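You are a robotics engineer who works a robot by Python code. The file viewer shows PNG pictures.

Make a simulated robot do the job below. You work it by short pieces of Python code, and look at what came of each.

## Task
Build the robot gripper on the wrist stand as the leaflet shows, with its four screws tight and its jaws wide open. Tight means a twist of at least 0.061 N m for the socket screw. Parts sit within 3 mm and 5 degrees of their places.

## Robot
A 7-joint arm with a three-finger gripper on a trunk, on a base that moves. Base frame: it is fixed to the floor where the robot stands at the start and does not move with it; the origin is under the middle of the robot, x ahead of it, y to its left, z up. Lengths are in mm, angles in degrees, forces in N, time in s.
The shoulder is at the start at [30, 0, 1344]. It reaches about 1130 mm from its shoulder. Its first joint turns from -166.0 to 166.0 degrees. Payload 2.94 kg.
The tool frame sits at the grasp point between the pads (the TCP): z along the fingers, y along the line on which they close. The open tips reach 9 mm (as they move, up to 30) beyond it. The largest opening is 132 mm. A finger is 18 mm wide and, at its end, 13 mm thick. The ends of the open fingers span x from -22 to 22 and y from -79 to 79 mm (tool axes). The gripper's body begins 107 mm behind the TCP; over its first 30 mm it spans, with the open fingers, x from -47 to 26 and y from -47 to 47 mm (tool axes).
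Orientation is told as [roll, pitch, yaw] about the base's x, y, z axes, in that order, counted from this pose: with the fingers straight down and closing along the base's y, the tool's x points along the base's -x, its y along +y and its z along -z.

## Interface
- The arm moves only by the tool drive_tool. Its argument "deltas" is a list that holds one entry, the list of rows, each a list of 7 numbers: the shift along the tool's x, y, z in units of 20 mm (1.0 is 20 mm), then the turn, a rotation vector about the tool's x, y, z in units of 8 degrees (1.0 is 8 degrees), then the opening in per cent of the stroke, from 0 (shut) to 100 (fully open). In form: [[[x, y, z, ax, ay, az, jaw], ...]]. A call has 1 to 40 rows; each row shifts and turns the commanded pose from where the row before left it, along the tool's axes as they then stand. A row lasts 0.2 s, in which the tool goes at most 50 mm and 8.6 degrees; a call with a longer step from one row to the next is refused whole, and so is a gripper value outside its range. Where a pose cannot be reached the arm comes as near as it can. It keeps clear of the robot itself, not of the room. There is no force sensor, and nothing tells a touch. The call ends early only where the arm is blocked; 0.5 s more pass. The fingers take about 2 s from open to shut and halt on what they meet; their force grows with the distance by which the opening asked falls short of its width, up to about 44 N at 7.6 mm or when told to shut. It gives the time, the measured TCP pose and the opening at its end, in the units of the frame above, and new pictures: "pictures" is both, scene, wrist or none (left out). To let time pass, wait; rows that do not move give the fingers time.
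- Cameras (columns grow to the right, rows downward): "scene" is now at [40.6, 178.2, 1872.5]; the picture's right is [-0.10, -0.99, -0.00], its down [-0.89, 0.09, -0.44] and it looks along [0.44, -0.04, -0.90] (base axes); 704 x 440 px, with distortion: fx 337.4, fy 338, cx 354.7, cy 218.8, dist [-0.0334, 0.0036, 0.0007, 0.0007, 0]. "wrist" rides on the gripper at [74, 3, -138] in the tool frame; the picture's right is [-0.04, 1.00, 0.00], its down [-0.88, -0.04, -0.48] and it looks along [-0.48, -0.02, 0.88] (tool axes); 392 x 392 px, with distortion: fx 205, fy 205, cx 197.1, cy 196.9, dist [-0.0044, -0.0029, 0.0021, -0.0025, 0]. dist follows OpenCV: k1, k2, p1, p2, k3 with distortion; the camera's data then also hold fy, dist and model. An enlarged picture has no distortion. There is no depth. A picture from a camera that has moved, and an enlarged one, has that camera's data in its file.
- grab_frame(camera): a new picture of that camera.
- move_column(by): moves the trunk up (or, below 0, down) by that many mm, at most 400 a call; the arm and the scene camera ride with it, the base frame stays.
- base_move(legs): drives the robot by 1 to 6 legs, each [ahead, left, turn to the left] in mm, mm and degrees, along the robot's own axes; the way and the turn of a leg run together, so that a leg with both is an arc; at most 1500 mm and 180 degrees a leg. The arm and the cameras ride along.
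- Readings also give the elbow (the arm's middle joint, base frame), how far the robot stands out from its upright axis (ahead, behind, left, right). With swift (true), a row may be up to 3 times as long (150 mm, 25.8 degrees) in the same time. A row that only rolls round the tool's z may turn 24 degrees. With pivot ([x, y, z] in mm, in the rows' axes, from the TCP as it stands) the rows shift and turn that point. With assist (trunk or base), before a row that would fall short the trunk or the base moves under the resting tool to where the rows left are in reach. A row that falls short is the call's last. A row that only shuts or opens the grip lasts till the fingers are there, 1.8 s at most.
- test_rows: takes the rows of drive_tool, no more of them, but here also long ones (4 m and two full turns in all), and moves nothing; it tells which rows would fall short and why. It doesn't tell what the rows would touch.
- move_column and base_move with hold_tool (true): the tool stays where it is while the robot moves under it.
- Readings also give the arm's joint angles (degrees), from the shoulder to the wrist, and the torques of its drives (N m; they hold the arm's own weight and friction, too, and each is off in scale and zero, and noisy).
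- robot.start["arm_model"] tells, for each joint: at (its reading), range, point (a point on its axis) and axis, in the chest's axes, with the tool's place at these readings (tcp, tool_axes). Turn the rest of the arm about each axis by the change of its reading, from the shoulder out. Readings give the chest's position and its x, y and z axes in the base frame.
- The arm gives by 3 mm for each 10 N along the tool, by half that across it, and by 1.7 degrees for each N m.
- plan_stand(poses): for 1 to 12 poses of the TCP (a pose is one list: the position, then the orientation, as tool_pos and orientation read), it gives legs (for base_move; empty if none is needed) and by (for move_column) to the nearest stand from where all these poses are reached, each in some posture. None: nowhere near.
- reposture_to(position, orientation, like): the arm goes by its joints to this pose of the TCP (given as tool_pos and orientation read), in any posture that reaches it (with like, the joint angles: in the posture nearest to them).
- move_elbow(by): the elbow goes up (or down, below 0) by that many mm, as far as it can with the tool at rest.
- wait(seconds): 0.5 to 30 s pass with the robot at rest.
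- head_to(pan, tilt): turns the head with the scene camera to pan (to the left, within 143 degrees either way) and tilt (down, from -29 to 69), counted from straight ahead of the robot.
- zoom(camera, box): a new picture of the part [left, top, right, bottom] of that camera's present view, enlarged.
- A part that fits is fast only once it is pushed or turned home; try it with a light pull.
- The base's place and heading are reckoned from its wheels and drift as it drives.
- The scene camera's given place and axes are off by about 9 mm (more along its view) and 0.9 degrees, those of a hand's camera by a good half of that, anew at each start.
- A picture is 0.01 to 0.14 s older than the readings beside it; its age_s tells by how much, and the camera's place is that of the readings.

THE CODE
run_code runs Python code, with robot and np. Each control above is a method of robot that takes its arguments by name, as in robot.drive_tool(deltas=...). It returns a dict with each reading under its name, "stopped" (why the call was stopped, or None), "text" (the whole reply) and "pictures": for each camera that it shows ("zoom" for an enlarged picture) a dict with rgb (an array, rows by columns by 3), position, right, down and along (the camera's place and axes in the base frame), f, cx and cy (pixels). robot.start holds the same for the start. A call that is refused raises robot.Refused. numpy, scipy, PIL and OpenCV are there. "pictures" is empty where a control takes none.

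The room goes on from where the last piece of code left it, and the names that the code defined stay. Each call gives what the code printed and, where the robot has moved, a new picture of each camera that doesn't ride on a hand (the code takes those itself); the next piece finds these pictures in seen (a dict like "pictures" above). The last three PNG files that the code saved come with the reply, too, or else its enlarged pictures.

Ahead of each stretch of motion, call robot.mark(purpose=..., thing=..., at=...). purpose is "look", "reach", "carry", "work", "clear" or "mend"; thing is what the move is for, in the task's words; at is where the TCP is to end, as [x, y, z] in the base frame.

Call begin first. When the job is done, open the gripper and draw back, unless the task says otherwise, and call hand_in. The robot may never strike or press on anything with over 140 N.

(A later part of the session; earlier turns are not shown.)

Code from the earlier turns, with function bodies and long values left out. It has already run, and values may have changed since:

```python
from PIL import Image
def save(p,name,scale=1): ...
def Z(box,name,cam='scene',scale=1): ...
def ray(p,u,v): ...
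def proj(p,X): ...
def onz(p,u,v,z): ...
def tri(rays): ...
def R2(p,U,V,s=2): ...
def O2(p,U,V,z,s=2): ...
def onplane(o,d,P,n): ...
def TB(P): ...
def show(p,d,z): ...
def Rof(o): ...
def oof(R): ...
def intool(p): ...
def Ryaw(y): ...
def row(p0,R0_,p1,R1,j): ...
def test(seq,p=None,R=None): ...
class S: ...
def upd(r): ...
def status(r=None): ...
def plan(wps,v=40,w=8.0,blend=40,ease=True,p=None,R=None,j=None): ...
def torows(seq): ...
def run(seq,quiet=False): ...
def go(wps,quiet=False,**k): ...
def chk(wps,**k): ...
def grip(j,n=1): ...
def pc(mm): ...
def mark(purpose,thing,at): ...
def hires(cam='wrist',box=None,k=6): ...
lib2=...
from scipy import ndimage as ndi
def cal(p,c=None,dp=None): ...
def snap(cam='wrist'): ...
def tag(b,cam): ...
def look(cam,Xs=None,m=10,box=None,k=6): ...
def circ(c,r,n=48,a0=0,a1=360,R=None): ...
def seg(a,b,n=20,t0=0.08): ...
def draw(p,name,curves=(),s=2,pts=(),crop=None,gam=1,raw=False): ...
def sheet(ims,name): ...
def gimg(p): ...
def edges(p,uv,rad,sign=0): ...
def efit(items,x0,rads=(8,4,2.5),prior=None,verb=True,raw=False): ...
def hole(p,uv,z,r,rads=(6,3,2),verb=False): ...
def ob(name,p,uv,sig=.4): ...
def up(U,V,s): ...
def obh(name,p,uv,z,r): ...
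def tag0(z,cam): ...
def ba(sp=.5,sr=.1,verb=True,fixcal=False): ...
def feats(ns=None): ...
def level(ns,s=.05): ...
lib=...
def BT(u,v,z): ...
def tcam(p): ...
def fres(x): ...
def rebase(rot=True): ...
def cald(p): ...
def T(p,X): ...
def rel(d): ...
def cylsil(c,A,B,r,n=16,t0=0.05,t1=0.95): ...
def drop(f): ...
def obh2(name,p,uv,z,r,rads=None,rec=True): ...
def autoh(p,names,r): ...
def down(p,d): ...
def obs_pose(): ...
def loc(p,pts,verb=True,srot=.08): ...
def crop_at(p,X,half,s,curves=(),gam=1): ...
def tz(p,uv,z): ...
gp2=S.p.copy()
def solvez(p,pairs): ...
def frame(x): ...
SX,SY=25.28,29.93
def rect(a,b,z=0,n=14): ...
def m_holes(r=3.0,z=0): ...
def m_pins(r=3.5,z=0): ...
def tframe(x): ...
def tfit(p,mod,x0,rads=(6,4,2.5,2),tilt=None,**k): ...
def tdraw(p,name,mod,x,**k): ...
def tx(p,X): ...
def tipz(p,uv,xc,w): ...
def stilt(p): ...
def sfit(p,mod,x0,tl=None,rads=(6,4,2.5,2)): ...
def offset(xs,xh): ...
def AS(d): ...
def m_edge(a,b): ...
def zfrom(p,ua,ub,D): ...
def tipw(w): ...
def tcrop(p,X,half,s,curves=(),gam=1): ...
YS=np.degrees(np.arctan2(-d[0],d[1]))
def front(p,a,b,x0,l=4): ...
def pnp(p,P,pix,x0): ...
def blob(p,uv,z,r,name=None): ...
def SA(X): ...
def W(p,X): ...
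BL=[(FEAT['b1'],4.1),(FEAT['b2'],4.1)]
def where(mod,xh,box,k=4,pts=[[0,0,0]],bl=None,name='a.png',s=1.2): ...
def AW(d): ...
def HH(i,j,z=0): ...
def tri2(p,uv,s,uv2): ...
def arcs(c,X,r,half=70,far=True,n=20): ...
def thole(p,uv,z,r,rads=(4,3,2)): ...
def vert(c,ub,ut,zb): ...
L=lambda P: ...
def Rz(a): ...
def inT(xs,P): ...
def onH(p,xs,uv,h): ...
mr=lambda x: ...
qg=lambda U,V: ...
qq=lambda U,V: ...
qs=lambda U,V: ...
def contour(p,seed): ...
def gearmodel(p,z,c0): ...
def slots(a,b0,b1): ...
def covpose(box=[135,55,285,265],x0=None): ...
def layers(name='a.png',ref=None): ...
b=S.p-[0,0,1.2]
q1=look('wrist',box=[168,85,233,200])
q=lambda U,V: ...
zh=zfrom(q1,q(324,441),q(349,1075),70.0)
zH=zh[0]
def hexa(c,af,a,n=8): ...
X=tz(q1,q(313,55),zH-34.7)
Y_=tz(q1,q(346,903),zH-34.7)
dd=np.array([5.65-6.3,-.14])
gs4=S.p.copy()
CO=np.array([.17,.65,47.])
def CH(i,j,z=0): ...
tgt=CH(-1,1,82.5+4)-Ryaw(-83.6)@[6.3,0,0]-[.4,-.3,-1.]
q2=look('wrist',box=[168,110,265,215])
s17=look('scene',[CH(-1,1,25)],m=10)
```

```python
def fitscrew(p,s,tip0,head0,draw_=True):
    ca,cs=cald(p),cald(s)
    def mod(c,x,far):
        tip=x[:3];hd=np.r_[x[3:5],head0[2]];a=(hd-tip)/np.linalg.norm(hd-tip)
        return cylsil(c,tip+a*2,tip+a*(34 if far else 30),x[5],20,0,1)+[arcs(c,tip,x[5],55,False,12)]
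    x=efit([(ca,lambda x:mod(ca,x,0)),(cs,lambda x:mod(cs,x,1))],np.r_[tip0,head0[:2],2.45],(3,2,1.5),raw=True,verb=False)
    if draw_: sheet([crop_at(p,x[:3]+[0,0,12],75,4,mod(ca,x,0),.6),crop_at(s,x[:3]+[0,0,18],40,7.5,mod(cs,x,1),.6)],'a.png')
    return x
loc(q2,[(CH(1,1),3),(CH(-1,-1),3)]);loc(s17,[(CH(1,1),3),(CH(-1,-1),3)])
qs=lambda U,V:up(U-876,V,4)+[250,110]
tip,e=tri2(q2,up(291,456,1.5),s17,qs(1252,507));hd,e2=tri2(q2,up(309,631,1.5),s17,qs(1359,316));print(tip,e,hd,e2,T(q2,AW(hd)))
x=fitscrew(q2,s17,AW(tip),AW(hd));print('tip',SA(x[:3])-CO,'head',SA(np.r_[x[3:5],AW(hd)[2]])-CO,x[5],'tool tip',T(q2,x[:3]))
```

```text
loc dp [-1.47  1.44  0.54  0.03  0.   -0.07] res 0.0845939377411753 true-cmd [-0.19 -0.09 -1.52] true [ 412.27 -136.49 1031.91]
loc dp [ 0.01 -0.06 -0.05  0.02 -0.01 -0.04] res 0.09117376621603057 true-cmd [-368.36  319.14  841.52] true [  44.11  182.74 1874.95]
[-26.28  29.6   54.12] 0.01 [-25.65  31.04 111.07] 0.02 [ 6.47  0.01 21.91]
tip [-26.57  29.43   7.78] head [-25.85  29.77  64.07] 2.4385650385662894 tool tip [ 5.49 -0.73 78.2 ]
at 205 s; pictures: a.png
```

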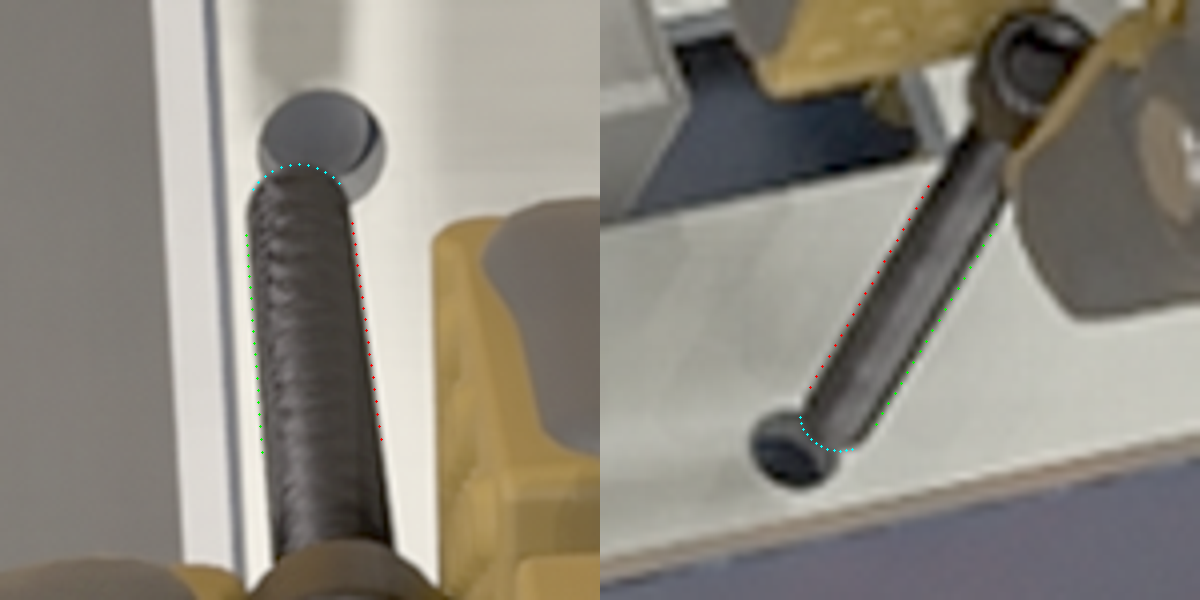

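```python
def headin(p=None,z=22):
    """head centre of the held screw in the wrist picture, as a check for slipping"""
    p=p or look('wrist',box=[168,150,233,215]);u,x=thole(p,proj(tcam(p),[6.47,0,z])[0],z,3.9,(8,4,2));return x
b=S.p.copy();h0=headin(q2)
go([(b+AS([1.25,.2,-4.5]),None,None,4),(b+AS([1.2,0,-10]),None,None,2.5),(b+AS([1.1,-.2,-18]),None,None,4)],blend=0)
q3=look('wrist',box=[168,110,265,215]);print(h0,headin(q3));loc(q3,[(CH(1,1),3),(CH(-1,-1),3)]);draw(q3,'a.png',s=1.2,gam=.6)
```

```text
t 206.9 pos [ 415.1 -136.5 1014.7] d [ 1.52 -0.03 -0.73] ori [-0.1, 0.1, -83.4] cmd [  0.    0.  -83.6] w 8.1 stop None 
  J [19.7, 7.8, 46.7, 107.4, 0.0, 17.9, 63.7] T [-0.66, -19.19, -18.54, -6.55, -0.04, -0.27, 0.08]
[ 6.09 -0.03  3.81] [ 6.09 -0.03  3.81]
loc dp [-1.1  -1.5   1.14  0.02 -0.02 -0.13] res 0.10583671713871468 true-cmd [ 0.48  0.08 -1.25] true [ 414.06 -136.39 1014.18]
at 207 s; pictures: scene, a.png
```

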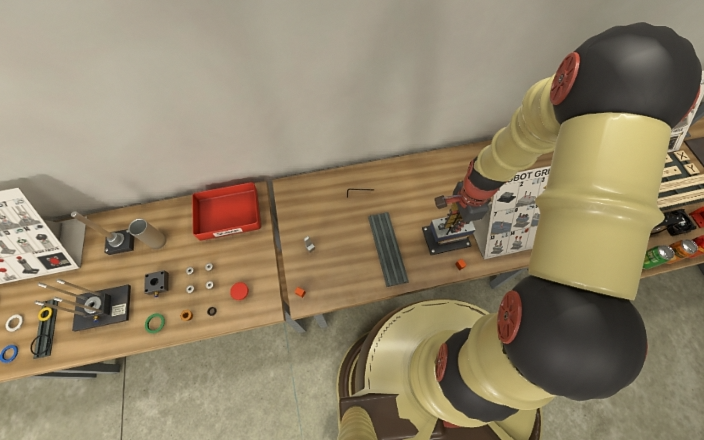

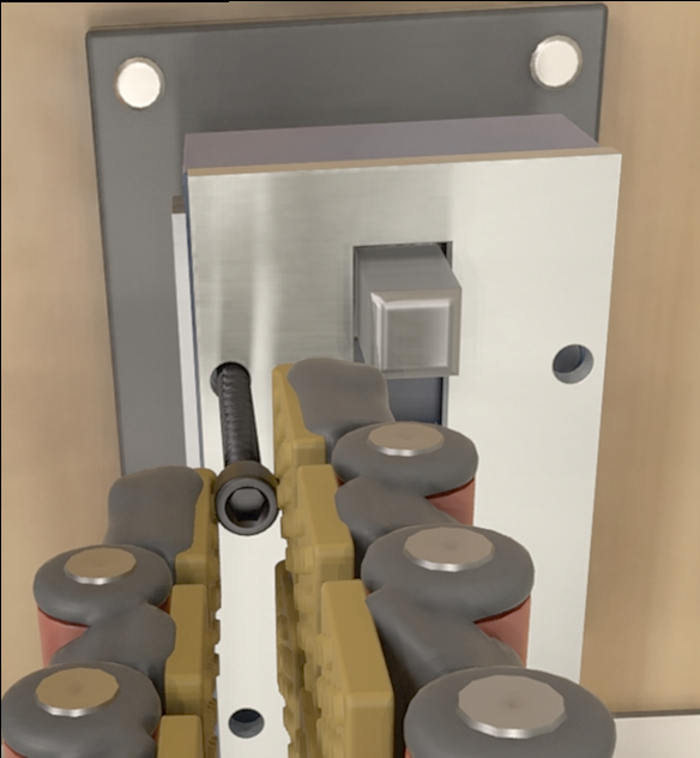

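```python
OFF=np.array([6.35,0,0])
def ax(): return S.p+S.R@OFF
def at(P,yaw): return np.array(P)-Ryaw(yaw)@OFF
P=ax()
go([(at(P+AS([-.9,-.2,-20]),-95),-95,None,6),(at(P+AS([-.9,-.2,-34]),-100),-100,None,2.5)],blend=0)
def stat(hs,box=[150,110,285,235],name='a.png',s=1.2):
    p=look('wrist',box=box);print('head in hand',headin(p));loc(p,hs);print('head',SA(W(p,[6.4,0,21.9]))-CO)
    if name: draw(p,name,s=s,gam=.6)
    return p
q4=stat([(CH(1,1),3)]+BL)
```

```text
t 209.4 pos [ 412.8 -137.2  979.8] d [ 1.9  -0.48 -1.63] ori [-0.1, -0.1, -100.0] cmd [   0.    0. -100.] w 8.1 stop None 
  J [19.9, 11.6, 48.9, 105.2, 0.1, 14.2, 79.9] T [-1.27, -20.51, -18.69, -5.83, -0.04, -0.4, 0.02]
head in hand [ 6.1  -0.06  3.8 ]
loc dp [-1.   -0.86 -0.    0.14 -0.25  0.17] res 0.31237845226064564 true-cmd [ 0.47  0.08 -1.63] true [ 411.37 -136.64  979.8 ]
head [-24.9   30.07  12.  ]
at 209 s; pictures: scene, a.png
```

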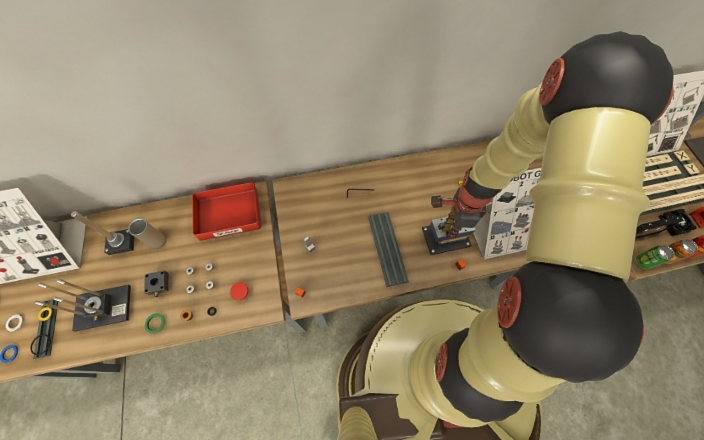

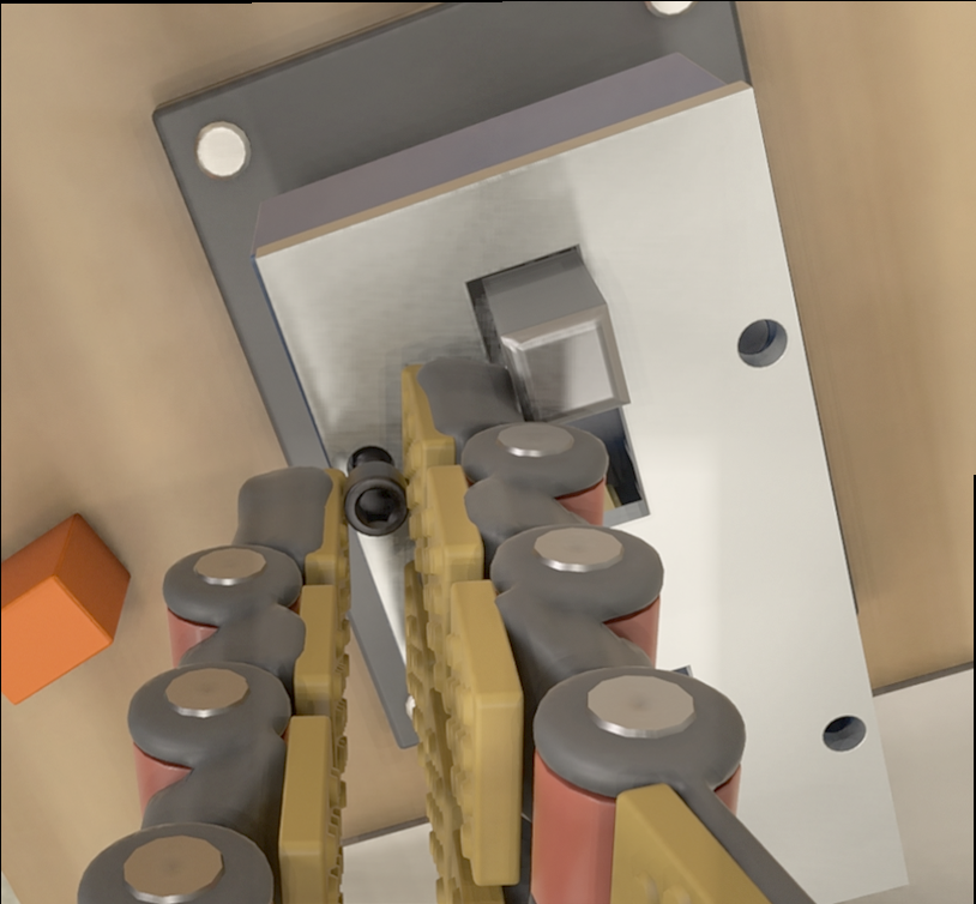

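```python
s18=layers('a.png')
```

```text
{'stand': array([-0.01,  0.31]), 'yellow': array([-0.24,  0.26]), 'housing': array([0.04, 0.24]), 'cover': array([0.64, 0.92])}
at 209 s; pictures: a.png
```

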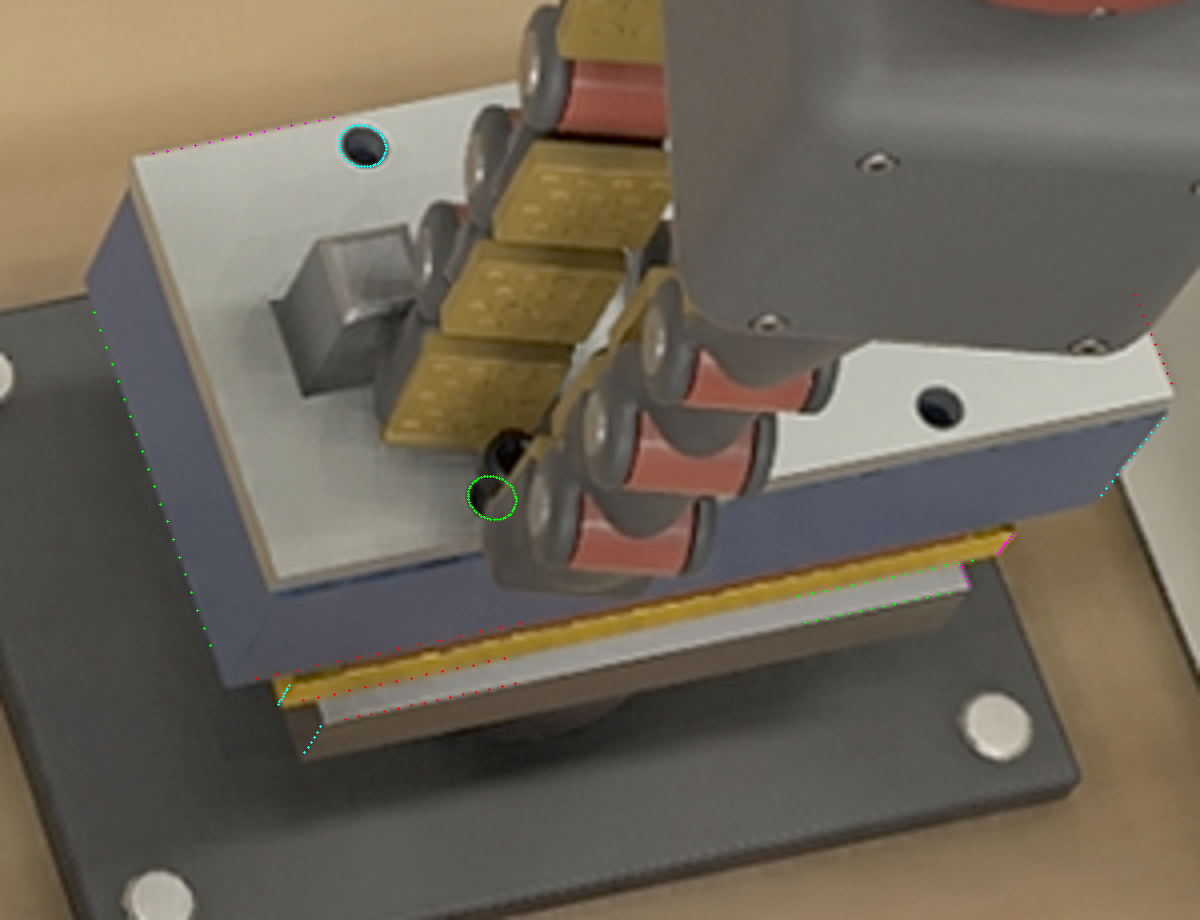

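```python
P=ax();mark('work','screw',at(P-[0,0,4],-83.2))
go([(at(P+AS([-.3,-.4,0]),-83.2),-83.2,None),(at(P+AS([-.3,-.4,-4]),-83.2),None,None,1.5)],blend=0)
q5=stat(BL,box=[150,95,285,235])
```

```text
t 210.9 pos [ 413.2 -138.1  975.9] d [ 0.69 -0.9  -1.53] ori [0.0, 0.0, -83.3] cmd [  0.    0.  -83.2] w 8.1 stop None 
  J [19.9, 12.1, 49.0, 104.8, 0.2, 13.9, 63.2] T [-0.66, -19.74, -18.08, -5.75, 0.03, -0.46, 0.04]
head in hand [6.01 0.13 3.7 ]
loc dp [-1.57  1.82 -0.68  0.02  0.03  0.07] res 0.05878657151998823 true-cmd [ 0.43  0.45 -0.57] true [ 412.94 -136.75  976.86]
head [-25.31  29.96   9.03]
at 211 s; pictures: scene, a.png
```

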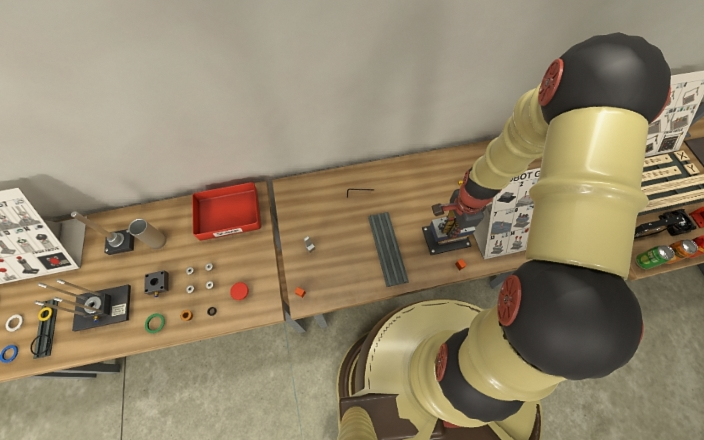

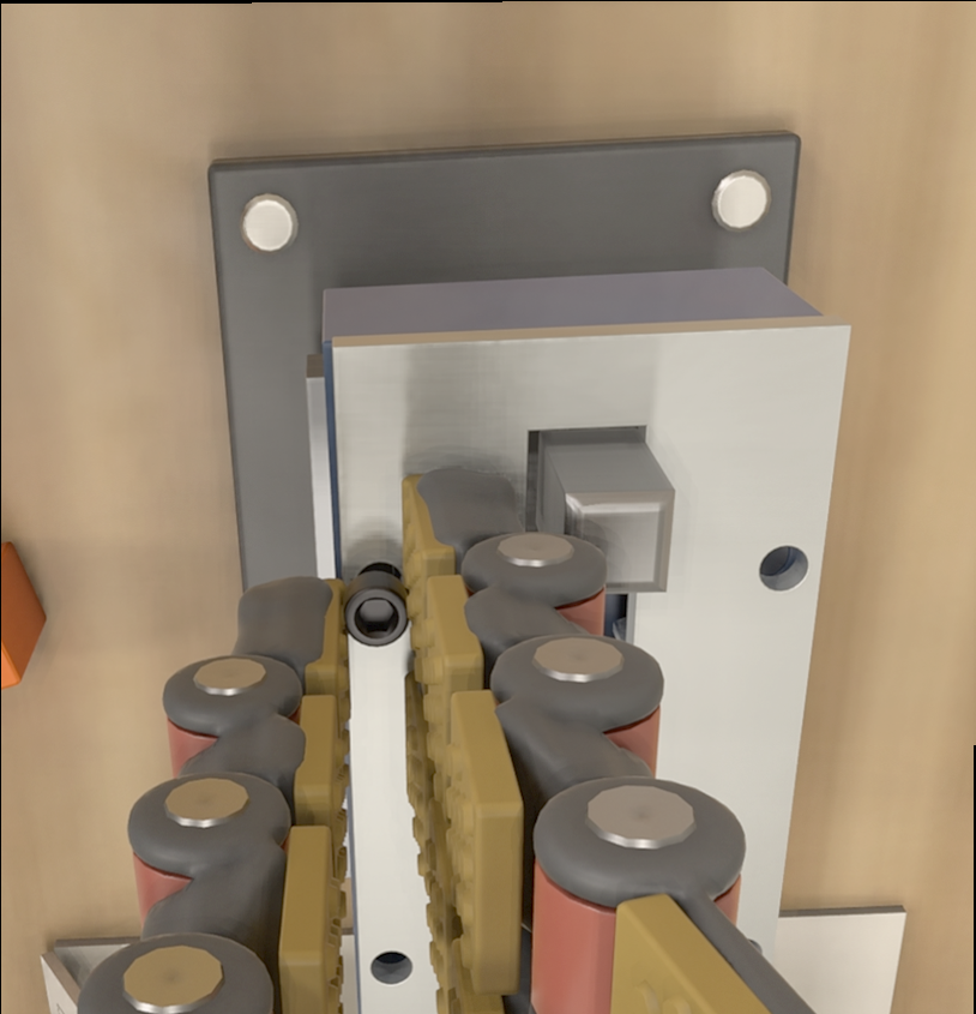

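```python
def polyd(A,B):
    """distance between convex polygons (negative: overlap depth)"""
    best=-1e9
    for P,Q in((A,B),(B,A)):
        for i in range(len(P)):
            e=P[(i+1)%len(P)]-P[i];n=np.array([e[1],-e[0]])/np.linalg.norm(e)
            best=max(best,(Q@n).min()-(P@n).max(),(P@n).min()-(Q@n).max())
    return best
def bx(x0,x1,y0,y1): return np.array([[x0,y0],[x1,y0],[x1,y1],[x0,y1]],float)
def clear(i,j,off,yaw,w):
    M=(Rz(-YS)@Ryaw(yaw))[:2,:2];c=np.array([i*SX,j*SY])
    F=[bx(-9.2,9.2,-w/2-13.3,-w/2),bx(3.8,22.2,w/2,w/2+13.3),bx(-22.2,-3.8,w/2,w/2+13.3)]
    F=[(f-[off,0])@M.T+c for f in F];O=[bx(-6.3,6.3,35.4,48),bx(-6.3,6.3,-48,-35.4),bx(-3.2,3.2,-3.2,3.2)]
    dp=min(polyd(f,o) for f in F for o in O)
    body=[bx(-47,26,-47,47),bx(26,96,-18,14),bx(-66,-47,-14,14)];body=[(f-[off,0])@M.T+c for f in body]
    LF_=bx(30,54,-400,-92)   # leaflet at the body's height, stand axes
    return dp,min(polyd(f,LF_) for f in body)
for i,j in[(-1,1),(1,1),(-1,-1),(1,-1)]:
    for off in(6.4,-6.4):
        ys=np.arange(-192,150,2.);ok=np.array([(lambda d:d[0]>.8 and d[1]>6)(clear(i,j,off,y,11.5)) for y in ys])
        l,n=ndi.label(ok);print((i,j),off,[(ys[l==k][0],ys[l==k][-1]) for k in range(1,n+1)])
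print(SA(BT(470.1,-298.5,1112)),SA(BT(455,-299,1084)))
print(robot.test_rows(deltas=[[[0,0,0,0,0,-3.,2]]],pivot=[6.35,0,0])['text'])
```

```text
(-1, 1) 6.4 [(np.float64(-192.0), np.float64(-126.0)), (np.float64(-56.0), np.float64(-44.0)), (np.float64(40.0), np.float64(56.0)), (np.float64(126.0), np.float64(148.0))]
(-1, 1) -6.4 [(np.float64(-180.0), np.float64(-154.0)), (np.float64(-78.0), np.float64(-78.0)), (np.float64(0.0), np.float64(102.0))]
(1, 1) 6.4 [(np.float64(-192.0), np.float64(-166.0)), (np.float64(-88.0), np.float64(14.0)), (np.float64(92.0), np.float64(92.0))]
(1, 1) -6.4 [(np.float64(-192.0), np.float64(-112.0)), (np.float64(-42.0), np.float64(-26.0)), (np.float64(58.0), np.float64(70.0)), (np.float64(140.0), np.float64(148.0))]
(-1, -1) 6.4 [(np.float64(-192.0), np.float64(-166.0)), (np.float64(-88.0), np.float64(-88.0)), (np.float64(-12.0), np.float64(14.0)), (np.float64(92.0), np.float64(118.0))]
(-1, -1) -6.4 [(np.float64(-122.0), np.float64(-110.0)), (np.float64(-40.0), np.float64(68.0))]
(1, -1) 6.4 [(np.float64(-140.0), np.float64(-138.0)), (np.float64(-6.0), np.float64(54.0))]
(1, -1) -6.4 [(np.float64(-180.0), np.float64(-138.0)), (np.float64(-106.0), np.float64(-98.0)), (np.float64(0.0), np.float64(26.0))]
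[ 48.8  -92.96 213.07] [ 33.7  -93.32 185.07]
every row is in reach
at 211 s; pictures: scene
```

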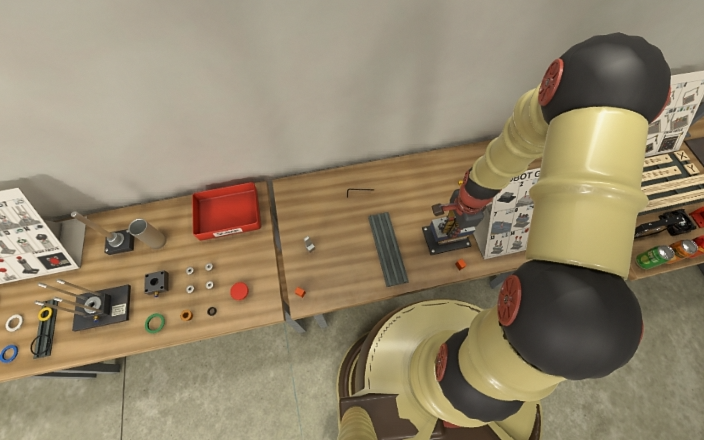

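```python
import inspect
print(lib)
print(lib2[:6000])
p=robot.grab_frame(camera='wrist')['pictures']['wrist']
s=robot.grab_frame(camera='scene')['pictures']['scene']
Image.fromarray(p['rgb']).resize((980,980),Image.LANCZOS).save('w.png')
Image.fromarray(s['rgb']).resize((1408,880),Image.LANCZOS).save('s.png')
```

```text
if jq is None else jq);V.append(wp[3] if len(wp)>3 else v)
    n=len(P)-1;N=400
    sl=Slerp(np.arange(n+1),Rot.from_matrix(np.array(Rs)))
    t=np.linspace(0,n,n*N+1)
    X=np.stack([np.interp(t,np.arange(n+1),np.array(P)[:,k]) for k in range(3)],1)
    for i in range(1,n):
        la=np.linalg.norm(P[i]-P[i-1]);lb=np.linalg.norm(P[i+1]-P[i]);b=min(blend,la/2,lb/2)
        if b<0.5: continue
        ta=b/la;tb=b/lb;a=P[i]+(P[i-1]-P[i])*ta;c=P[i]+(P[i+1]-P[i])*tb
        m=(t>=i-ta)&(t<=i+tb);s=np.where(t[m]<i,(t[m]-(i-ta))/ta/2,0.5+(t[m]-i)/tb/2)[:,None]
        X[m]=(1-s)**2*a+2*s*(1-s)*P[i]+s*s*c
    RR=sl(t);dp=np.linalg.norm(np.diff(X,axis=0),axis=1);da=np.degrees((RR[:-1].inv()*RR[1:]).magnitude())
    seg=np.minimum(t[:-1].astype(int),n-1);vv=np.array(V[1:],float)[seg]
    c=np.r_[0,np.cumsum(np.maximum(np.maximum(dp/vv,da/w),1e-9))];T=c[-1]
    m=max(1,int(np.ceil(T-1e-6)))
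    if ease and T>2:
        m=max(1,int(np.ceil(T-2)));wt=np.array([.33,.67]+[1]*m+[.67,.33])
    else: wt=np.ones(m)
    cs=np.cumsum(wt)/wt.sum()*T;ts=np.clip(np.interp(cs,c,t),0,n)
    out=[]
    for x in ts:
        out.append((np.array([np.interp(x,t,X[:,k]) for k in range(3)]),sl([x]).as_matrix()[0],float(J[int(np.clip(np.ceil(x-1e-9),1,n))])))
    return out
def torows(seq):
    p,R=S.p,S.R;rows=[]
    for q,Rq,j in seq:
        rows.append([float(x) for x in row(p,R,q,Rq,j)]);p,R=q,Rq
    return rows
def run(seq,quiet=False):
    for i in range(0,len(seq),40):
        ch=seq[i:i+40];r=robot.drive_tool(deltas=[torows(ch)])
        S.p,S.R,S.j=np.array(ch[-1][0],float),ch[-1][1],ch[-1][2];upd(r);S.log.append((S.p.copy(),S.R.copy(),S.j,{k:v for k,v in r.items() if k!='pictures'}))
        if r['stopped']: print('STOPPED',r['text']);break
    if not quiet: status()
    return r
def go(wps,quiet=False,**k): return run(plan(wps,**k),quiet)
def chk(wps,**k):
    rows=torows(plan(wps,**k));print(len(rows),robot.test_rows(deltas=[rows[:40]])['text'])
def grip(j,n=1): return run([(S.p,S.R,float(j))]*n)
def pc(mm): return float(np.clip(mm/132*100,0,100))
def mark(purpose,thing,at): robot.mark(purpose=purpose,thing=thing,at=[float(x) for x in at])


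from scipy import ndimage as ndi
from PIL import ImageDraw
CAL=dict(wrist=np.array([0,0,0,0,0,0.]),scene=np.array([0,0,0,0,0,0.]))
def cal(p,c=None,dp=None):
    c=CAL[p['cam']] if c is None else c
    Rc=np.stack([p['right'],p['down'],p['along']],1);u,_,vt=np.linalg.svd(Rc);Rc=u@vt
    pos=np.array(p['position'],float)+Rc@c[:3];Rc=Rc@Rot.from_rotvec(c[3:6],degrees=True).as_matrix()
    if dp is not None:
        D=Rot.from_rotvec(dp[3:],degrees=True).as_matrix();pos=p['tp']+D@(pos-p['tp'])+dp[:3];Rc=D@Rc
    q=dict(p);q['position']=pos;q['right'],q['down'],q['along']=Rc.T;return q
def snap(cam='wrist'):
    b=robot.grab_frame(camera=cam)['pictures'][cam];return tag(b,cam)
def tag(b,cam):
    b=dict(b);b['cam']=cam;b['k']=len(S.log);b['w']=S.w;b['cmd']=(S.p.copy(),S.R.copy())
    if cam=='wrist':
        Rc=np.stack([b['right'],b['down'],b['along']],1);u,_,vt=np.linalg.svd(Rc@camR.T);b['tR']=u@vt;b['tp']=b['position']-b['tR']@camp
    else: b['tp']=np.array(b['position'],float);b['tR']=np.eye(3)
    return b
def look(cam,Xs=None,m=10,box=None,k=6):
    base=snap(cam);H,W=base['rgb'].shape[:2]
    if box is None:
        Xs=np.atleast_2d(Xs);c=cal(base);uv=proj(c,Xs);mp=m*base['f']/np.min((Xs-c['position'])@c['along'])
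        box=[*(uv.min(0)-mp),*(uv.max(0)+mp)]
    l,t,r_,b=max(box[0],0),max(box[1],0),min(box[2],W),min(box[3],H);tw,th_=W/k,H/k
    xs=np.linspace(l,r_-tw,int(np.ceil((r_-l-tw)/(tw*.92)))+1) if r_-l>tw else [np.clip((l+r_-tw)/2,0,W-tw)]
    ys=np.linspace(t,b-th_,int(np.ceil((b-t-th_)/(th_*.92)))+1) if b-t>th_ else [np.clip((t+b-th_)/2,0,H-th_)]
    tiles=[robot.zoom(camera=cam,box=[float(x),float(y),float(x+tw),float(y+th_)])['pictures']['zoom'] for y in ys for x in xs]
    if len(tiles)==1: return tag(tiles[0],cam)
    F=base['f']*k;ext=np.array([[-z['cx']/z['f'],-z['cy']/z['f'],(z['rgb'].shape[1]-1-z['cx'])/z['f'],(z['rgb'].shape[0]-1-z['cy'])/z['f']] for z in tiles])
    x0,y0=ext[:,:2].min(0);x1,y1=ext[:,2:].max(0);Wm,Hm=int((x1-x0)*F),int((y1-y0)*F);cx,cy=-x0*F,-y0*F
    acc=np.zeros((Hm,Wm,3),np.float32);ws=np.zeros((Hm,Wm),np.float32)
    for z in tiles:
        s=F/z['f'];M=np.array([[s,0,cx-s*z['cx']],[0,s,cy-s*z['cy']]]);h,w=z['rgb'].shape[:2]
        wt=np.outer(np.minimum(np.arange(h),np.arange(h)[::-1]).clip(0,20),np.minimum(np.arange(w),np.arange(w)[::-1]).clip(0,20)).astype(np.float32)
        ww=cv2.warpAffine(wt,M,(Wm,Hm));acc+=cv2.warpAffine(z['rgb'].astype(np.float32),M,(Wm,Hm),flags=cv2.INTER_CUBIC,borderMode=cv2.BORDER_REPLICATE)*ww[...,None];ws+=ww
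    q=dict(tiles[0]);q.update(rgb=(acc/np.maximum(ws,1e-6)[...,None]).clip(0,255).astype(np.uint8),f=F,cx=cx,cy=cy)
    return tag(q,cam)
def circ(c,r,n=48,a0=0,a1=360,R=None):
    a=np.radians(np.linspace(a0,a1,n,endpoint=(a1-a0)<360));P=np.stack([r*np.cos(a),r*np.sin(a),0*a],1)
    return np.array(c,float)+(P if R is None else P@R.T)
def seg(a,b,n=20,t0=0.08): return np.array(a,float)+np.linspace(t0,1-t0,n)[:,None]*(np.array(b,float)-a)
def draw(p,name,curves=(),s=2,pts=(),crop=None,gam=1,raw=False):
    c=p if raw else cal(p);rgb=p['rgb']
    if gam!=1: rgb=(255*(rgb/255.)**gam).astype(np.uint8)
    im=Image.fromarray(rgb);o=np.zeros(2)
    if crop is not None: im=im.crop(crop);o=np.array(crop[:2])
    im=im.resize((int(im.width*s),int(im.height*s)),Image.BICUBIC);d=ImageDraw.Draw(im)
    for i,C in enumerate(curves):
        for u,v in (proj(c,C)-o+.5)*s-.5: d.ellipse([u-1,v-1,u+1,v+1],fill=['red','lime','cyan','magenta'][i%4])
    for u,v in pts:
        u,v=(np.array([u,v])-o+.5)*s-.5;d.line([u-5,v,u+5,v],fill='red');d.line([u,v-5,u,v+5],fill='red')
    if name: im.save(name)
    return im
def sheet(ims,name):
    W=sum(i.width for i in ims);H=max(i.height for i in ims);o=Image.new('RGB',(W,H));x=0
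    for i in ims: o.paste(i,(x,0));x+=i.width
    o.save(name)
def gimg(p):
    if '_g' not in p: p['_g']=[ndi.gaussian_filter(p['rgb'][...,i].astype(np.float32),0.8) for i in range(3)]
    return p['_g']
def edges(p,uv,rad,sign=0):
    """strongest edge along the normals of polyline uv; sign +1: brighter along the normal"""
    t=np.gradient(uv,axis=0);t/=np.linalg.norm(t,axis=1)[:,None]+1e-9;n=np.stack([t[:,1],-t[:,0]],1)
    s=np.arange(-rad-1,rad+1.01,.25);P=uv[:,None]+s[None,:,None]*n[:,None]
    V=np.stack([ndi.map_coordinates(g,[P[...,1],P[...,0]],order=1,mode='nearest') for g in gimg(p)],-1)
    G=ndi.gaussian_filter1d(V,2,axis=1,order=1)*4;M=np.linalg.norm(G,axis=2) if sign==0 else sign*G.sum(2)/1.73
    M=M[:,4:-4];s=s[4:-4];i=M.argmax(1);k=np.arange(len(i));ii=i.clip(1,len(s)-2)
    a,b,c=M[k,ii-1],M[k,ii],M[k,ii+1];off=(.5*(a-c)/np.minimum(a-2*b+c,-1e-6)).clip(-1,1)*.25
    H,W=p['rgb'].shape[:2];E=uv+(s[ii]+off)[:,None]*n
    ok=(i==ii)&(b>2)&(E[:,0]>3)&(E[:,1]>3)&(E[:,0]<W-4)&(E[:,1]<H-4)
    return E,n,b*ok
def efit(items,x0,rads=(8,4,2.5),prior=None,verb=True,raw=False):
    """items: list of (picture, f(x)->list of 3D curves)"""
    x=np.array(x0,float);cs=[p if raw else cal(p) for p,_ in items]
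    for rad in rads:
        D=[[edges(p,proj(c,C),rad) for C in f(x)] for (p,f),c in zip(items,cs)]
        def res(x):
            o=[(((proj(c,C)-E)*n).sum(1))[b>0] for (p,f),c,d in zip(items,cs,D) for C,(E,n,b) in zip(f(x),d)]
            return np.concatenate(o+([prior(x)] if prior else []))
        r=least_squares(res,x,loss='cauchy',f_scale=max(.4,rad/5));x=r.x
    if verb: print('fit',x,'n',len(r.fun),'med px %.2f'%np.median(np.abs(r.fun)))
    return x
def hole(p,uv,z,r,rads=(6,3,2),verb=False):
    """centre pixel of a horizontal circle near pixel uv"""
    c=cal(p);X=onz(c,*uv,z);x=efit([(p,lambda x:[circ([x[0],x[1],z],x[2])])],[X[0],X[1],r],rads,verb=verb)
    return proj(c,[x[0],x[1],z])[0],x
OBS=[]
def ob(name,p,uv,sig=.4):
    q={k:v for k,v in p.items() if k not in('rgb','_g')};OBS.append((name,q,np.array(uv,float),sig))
at 211 s; pictures: w.png, s.png
```

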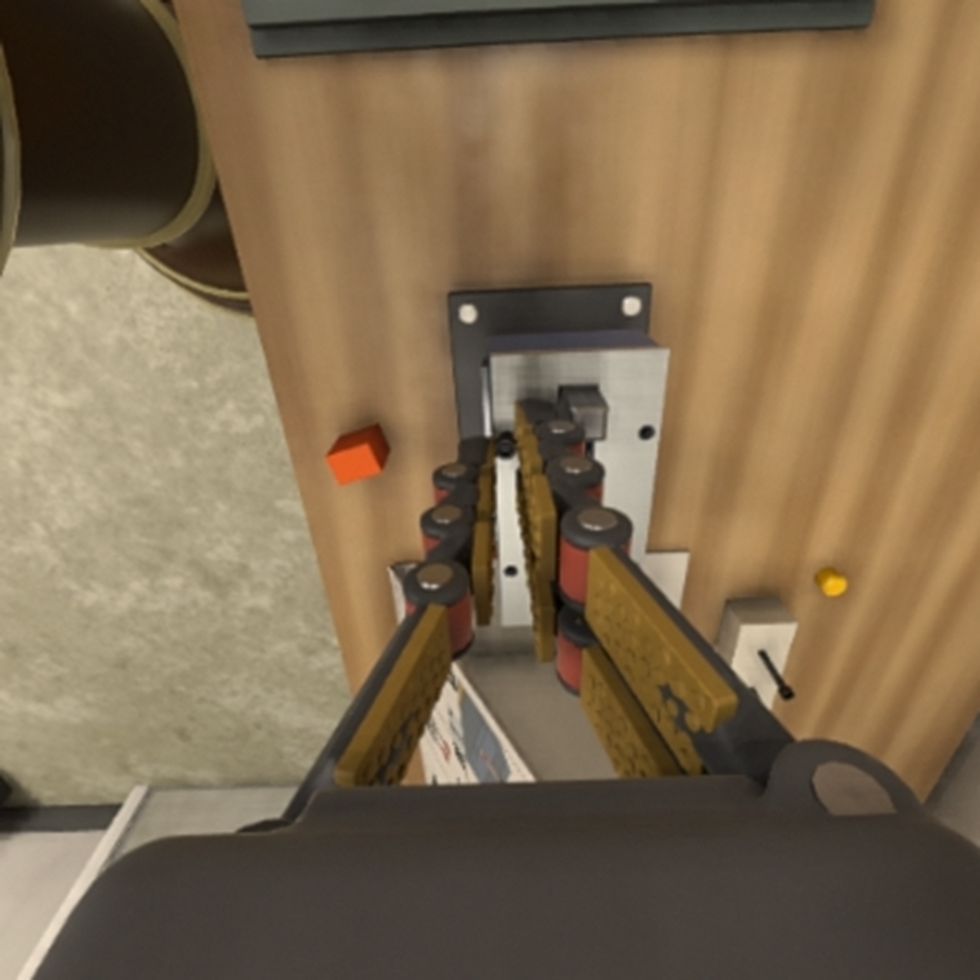

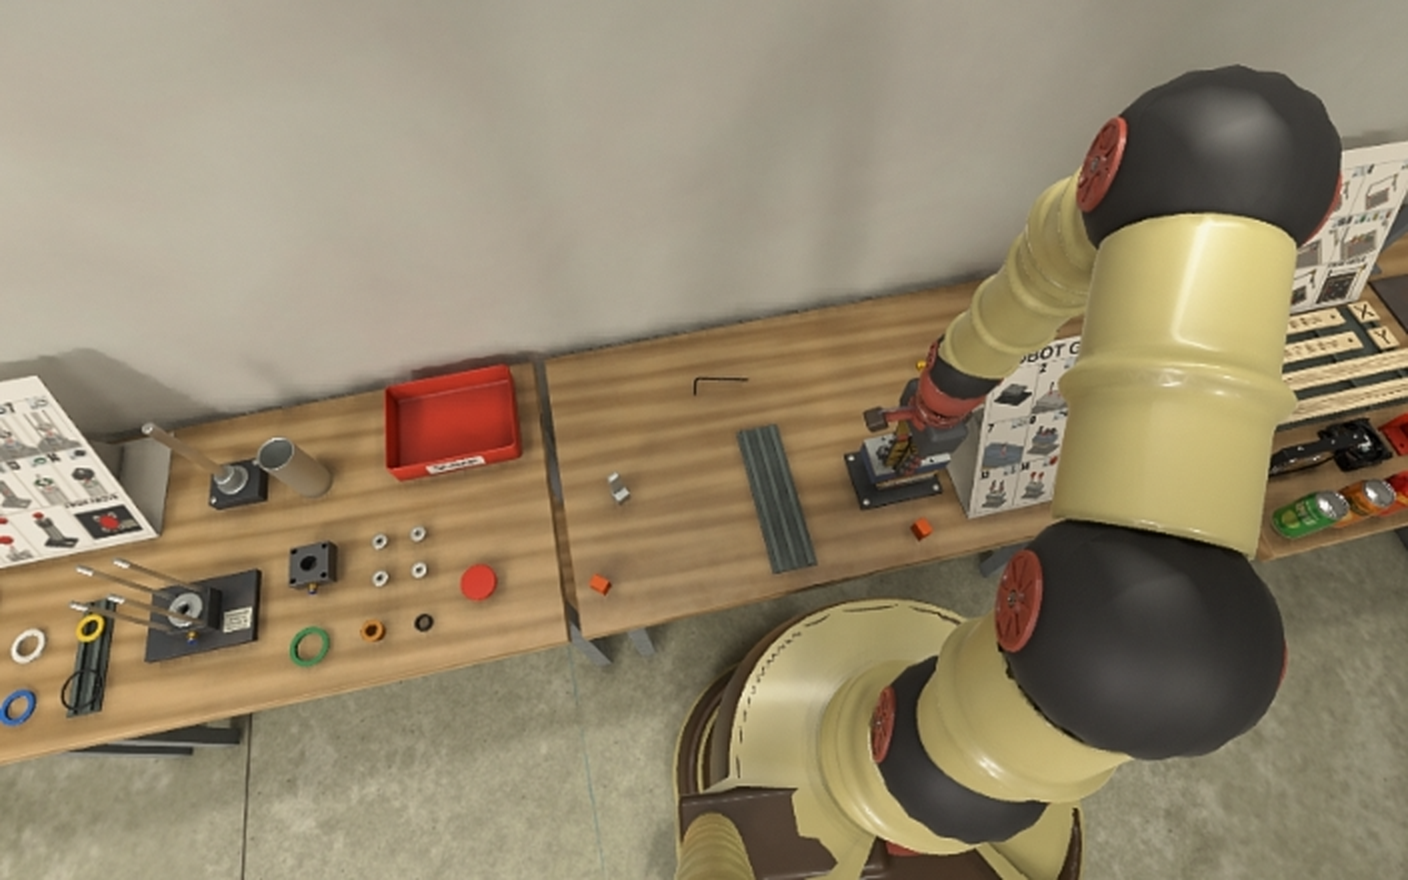

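```python
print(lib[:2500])
print(gs4,TB(gs4), OFF)
for l in S.log[-12:]: print(np.round(TB(l[0]),1), np.round(oof(l[1]),1), round(l[2],1), l[3].get('tool_pos'))
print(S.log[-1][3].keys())
```

```text
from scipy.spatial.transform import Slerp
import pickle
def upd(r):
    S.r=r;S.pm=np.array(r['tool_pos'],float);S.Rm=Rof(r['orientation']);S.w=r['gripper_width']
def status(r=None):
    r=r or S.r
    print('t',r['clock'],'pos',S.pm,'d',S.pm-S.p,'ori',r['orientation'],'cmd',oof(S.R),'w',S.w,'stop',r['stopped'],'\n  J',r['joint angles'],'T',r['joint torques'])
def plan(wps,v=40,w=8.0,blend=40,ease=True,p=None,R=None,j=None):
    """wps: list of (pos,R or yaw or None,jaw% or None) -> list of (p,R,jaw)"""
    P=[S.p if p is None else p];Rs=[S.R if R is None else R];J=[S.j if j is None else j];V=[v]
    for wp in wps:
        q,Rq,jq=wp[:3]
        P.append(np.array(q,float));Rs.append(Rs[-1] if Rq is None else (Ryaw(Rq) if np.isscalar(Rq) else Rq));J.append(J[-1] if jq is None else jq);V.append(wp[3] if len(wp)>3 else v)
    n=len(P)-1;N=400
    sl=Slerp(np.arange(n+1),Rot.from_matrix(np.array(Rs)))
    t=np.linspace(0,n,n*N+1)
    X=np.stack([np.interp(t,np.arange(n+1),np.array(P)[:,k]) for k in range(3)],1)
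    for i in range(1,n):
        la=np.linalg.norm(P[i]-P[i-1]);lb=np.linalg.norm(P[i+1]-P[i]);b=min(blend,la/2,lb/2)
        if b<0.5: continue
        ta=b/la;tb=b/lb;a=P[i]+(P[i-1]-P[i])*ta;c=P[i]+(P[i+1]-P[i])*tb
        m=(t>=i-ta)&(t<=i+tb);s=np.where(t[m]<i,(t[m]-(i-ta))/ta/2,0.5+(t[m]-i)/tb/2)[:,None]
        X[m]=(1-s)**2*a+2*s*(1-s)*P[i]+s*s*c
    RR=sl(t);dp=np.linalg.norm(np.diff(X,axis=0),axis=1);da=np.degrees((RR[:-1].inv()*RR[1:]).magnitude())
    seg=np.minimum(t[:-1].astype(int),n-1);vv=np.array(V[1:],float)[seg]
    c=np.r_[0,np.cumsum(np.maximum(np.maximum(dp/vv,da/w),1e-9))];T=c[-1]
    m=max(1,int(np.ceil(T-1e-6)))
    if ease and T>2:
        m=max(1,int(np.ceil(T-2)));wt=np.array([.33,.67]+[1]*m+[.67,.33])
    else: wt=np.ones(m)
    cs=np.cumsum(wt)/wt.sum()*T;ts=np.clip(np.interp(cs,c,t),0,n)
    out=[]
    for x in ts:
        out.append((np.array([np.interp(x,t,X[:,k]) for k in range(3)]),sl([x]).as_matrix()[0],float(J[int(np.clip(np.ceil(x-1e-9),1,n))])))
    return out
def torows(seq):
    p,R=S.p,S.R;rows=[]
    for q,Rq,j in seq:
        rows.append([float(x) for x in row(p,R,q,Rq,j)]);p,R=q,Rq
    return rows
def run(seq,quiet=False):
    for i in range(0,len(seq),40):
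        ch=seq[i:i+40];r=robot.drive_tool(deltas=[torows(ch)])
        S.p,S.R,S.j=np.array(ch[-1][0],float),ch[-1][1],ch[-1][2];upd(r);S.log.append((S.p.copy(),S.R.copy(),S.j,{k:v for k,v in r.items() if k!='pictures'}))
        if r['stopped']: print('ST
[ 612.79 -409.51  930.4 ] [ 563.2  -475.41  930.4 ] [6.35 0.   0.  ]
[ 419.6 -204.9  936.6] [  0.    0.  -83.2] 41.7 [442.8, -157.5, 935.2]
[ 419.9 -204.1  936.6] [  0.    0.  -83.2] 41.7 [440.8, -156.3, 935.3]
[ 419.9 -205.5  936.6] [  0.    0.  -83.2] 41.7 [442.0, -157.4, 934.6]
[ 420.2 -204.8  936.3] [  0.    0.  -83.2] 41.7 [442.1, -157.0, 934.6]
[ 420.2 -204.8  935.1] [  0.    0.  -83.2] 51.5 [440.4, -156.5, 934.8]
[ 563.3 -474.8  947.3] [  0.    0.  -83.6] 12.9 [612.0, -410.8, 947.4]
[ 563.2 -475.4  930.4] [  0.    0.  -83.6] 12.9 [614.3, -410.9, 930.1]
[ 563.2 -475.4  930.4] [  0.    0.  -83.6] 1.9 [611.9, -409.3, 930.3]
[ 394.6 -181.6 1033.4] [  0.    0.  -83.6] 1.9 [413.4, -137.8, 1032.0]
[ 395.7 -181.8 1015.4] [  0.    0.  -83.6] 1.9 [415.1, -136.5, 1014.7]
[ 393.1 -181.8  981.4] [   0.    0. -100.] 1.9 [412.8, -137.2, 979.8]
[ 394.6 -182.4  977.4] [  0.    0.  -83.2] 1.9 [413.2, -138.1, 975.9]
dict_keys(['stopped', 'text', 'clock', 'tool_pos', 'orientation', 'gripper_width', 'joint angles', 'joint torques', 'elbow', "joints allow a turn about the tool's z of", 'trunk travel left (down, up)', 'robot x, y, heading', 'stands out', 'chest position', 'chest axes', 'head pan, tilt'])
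at 211 s; pictures: none, as the robot has not moved
```

```python
ref1=look('wrist',[CH(-1,1,9)],m=14)
ref1s=look('scene',[CH(-1,1,9)],m=14)
mark('clear','screw',S.p+[0,0,60])
ty=S.R[:,1]
run([(S.p+np.array([0,0,1.5])-0.8*ty,S.R,pc(11.4))]*2)
gs3=gs4+BT(-0.3,35,0)
hv=gs3+[0,0,17]
p0=S.p.copy()
go([(p0+[0,0,30],None,None,15)],quiet=True,ease=False)
mark('reach','screw',gs3)
go([(p0+[0,0,83],None,pc(17)),(BT(563,-190,1060),-83.6,None),(BT(563,-440,1060),None,None),(hv,None,None,30)],v=45)
p=look('wrist',[W_ for W_ in [S.p+S.R@np.array([6.35,0,39]),S.p+S.R@np.array([6.35,0,74])]],m=16)
draw(p,'a.png',curves=[circ(S.p+S.R@np.array([6.35,0,39.5]),4,16)],s=1.5)
```

```text
t 212.2 pos [ 412.  -138.3  977.3] d [ 0.29 -1.   -1.63] ori [-0.1, 0.0, -83.3] cmd [  0.    0.  -83.2] w 10.9 stop None 
  J [20.0, 11.9, 49.0, 105.0, 0.1, 14.0, 63.2] T [-0.5, -20.91, -17.85, -4.91, -0.07, -0.18, 0.07]
t 217.3 pos [ 608.8 -373.7  947.4] d [0.22 1.06 0.  ] ori [0.0, 0.0, -83.3] cmd [  0.    0.  -83.6] w 16.8 stop None 
  J [32.9, 46.3, 30.3, 64.0, 0.1, 39.1, 50.3] T [-0.95, -34.87, -23.75, -10.2, -0.01, -0.04, 0.06]
at 217 s; pictures: scene, a.png
```

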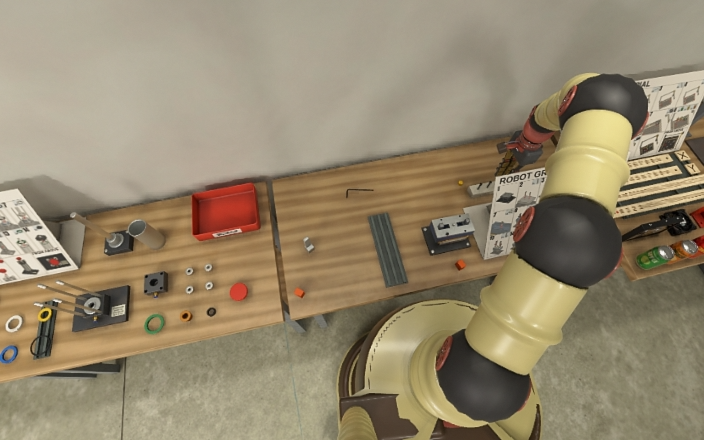

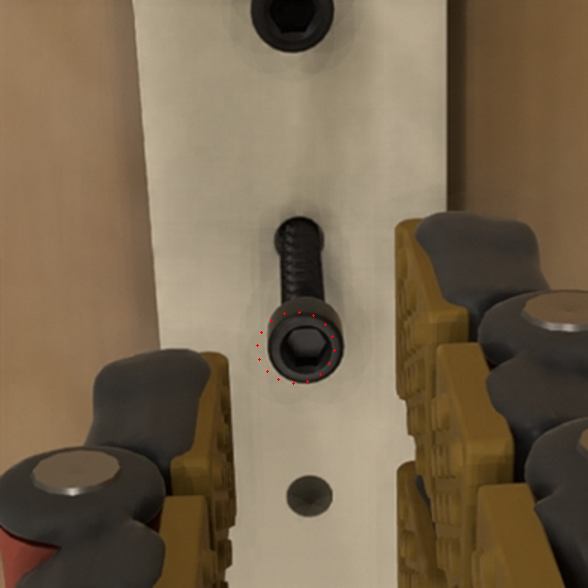

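```python
try:
    print(headin(p,z=39.3))
except Exception as e: print('err',e)
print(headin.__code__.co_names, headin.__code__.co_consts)
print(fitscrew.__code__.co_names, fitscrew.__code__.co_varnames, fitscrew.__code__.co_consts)
print(h0, tip, hd)
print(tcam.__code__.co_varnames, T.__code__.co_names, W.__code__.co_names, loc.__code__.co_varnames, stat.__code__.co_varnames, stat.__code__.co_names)
sl=look('scene',box=[420,190,560,290])
draw(sl,'b.png',s=1.5)
```

```text
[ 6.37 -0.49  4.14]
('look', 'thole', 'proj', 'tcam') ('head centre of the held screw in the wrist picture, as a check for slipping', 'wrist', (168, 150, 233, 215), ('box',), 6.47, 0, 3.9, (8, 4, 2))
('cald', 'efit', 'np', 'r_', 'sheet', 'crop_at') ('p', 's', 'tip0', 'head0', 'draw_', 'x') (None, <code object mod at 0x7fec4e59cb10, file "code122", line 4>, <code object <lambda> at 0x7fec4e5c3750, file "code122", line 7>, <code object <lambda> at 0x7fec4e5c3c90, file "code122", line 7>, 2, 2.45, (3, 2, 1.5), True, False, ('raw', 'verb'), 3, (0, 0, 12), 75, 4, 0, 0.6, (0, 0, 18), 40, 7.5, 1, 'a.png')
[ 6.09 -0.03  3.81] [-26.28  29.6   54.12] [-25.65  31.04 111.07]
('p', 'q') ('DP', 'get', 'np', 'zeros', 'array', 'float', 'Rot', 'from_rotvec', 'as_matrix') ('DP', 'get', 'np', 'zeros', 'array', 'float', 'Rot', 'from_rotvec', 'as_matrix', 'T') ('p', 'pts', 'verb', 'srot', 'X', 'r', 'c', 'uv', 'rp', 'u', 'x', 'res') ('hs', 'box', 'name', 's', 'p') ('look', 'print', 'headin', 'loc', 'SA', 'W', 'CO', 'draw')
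at 217 s; pictures: b.png
```

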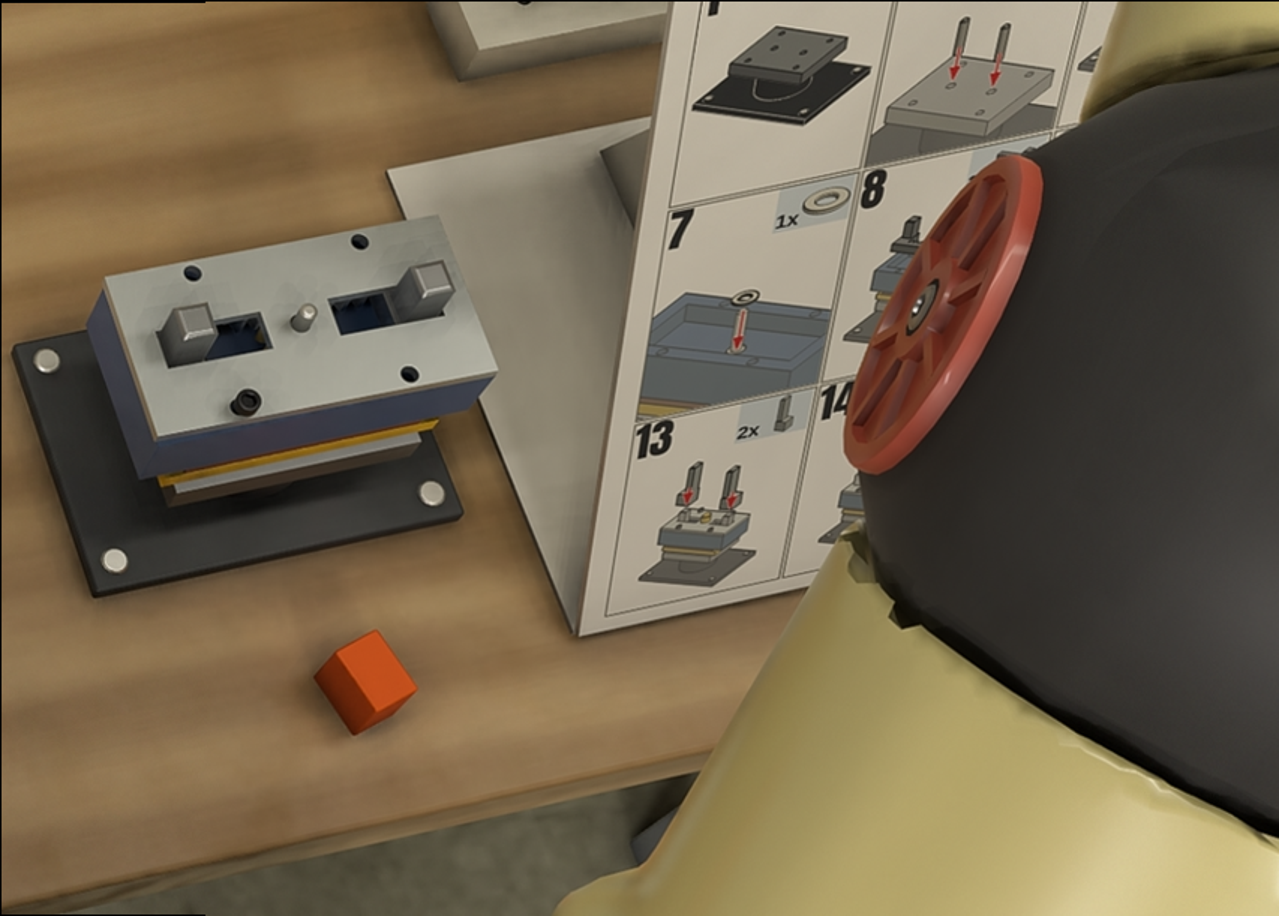

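```python
sref1=sl
ins1=np.array([412.51,-137.2,977.43])
gs3=S.p+S.R@np.array([0,-0.4,17.0])
go([(gs3,None,None,8)],quiet=True)
grip(pc(2.5))
print(headin())
```

```text
t 219.7 pos [ 609.2 -374.8  929.6] d [ 1.02  0.01 -0.8 ] ori [-0.1, 0.1, -83.3] cmd [  0.    0.  -83.6] w 7.7 stop None 
  J [33.0, 48.2, 30.4, 62.8, 0.1, 38.4, 50.3] T [-0.8, -35.33, -23.79, -10.16, 0.01, -0.11, 0.04]
[ 6.56 -0.28  4.41]
at 220 s; pictures: scene, 833_zoom.png
```

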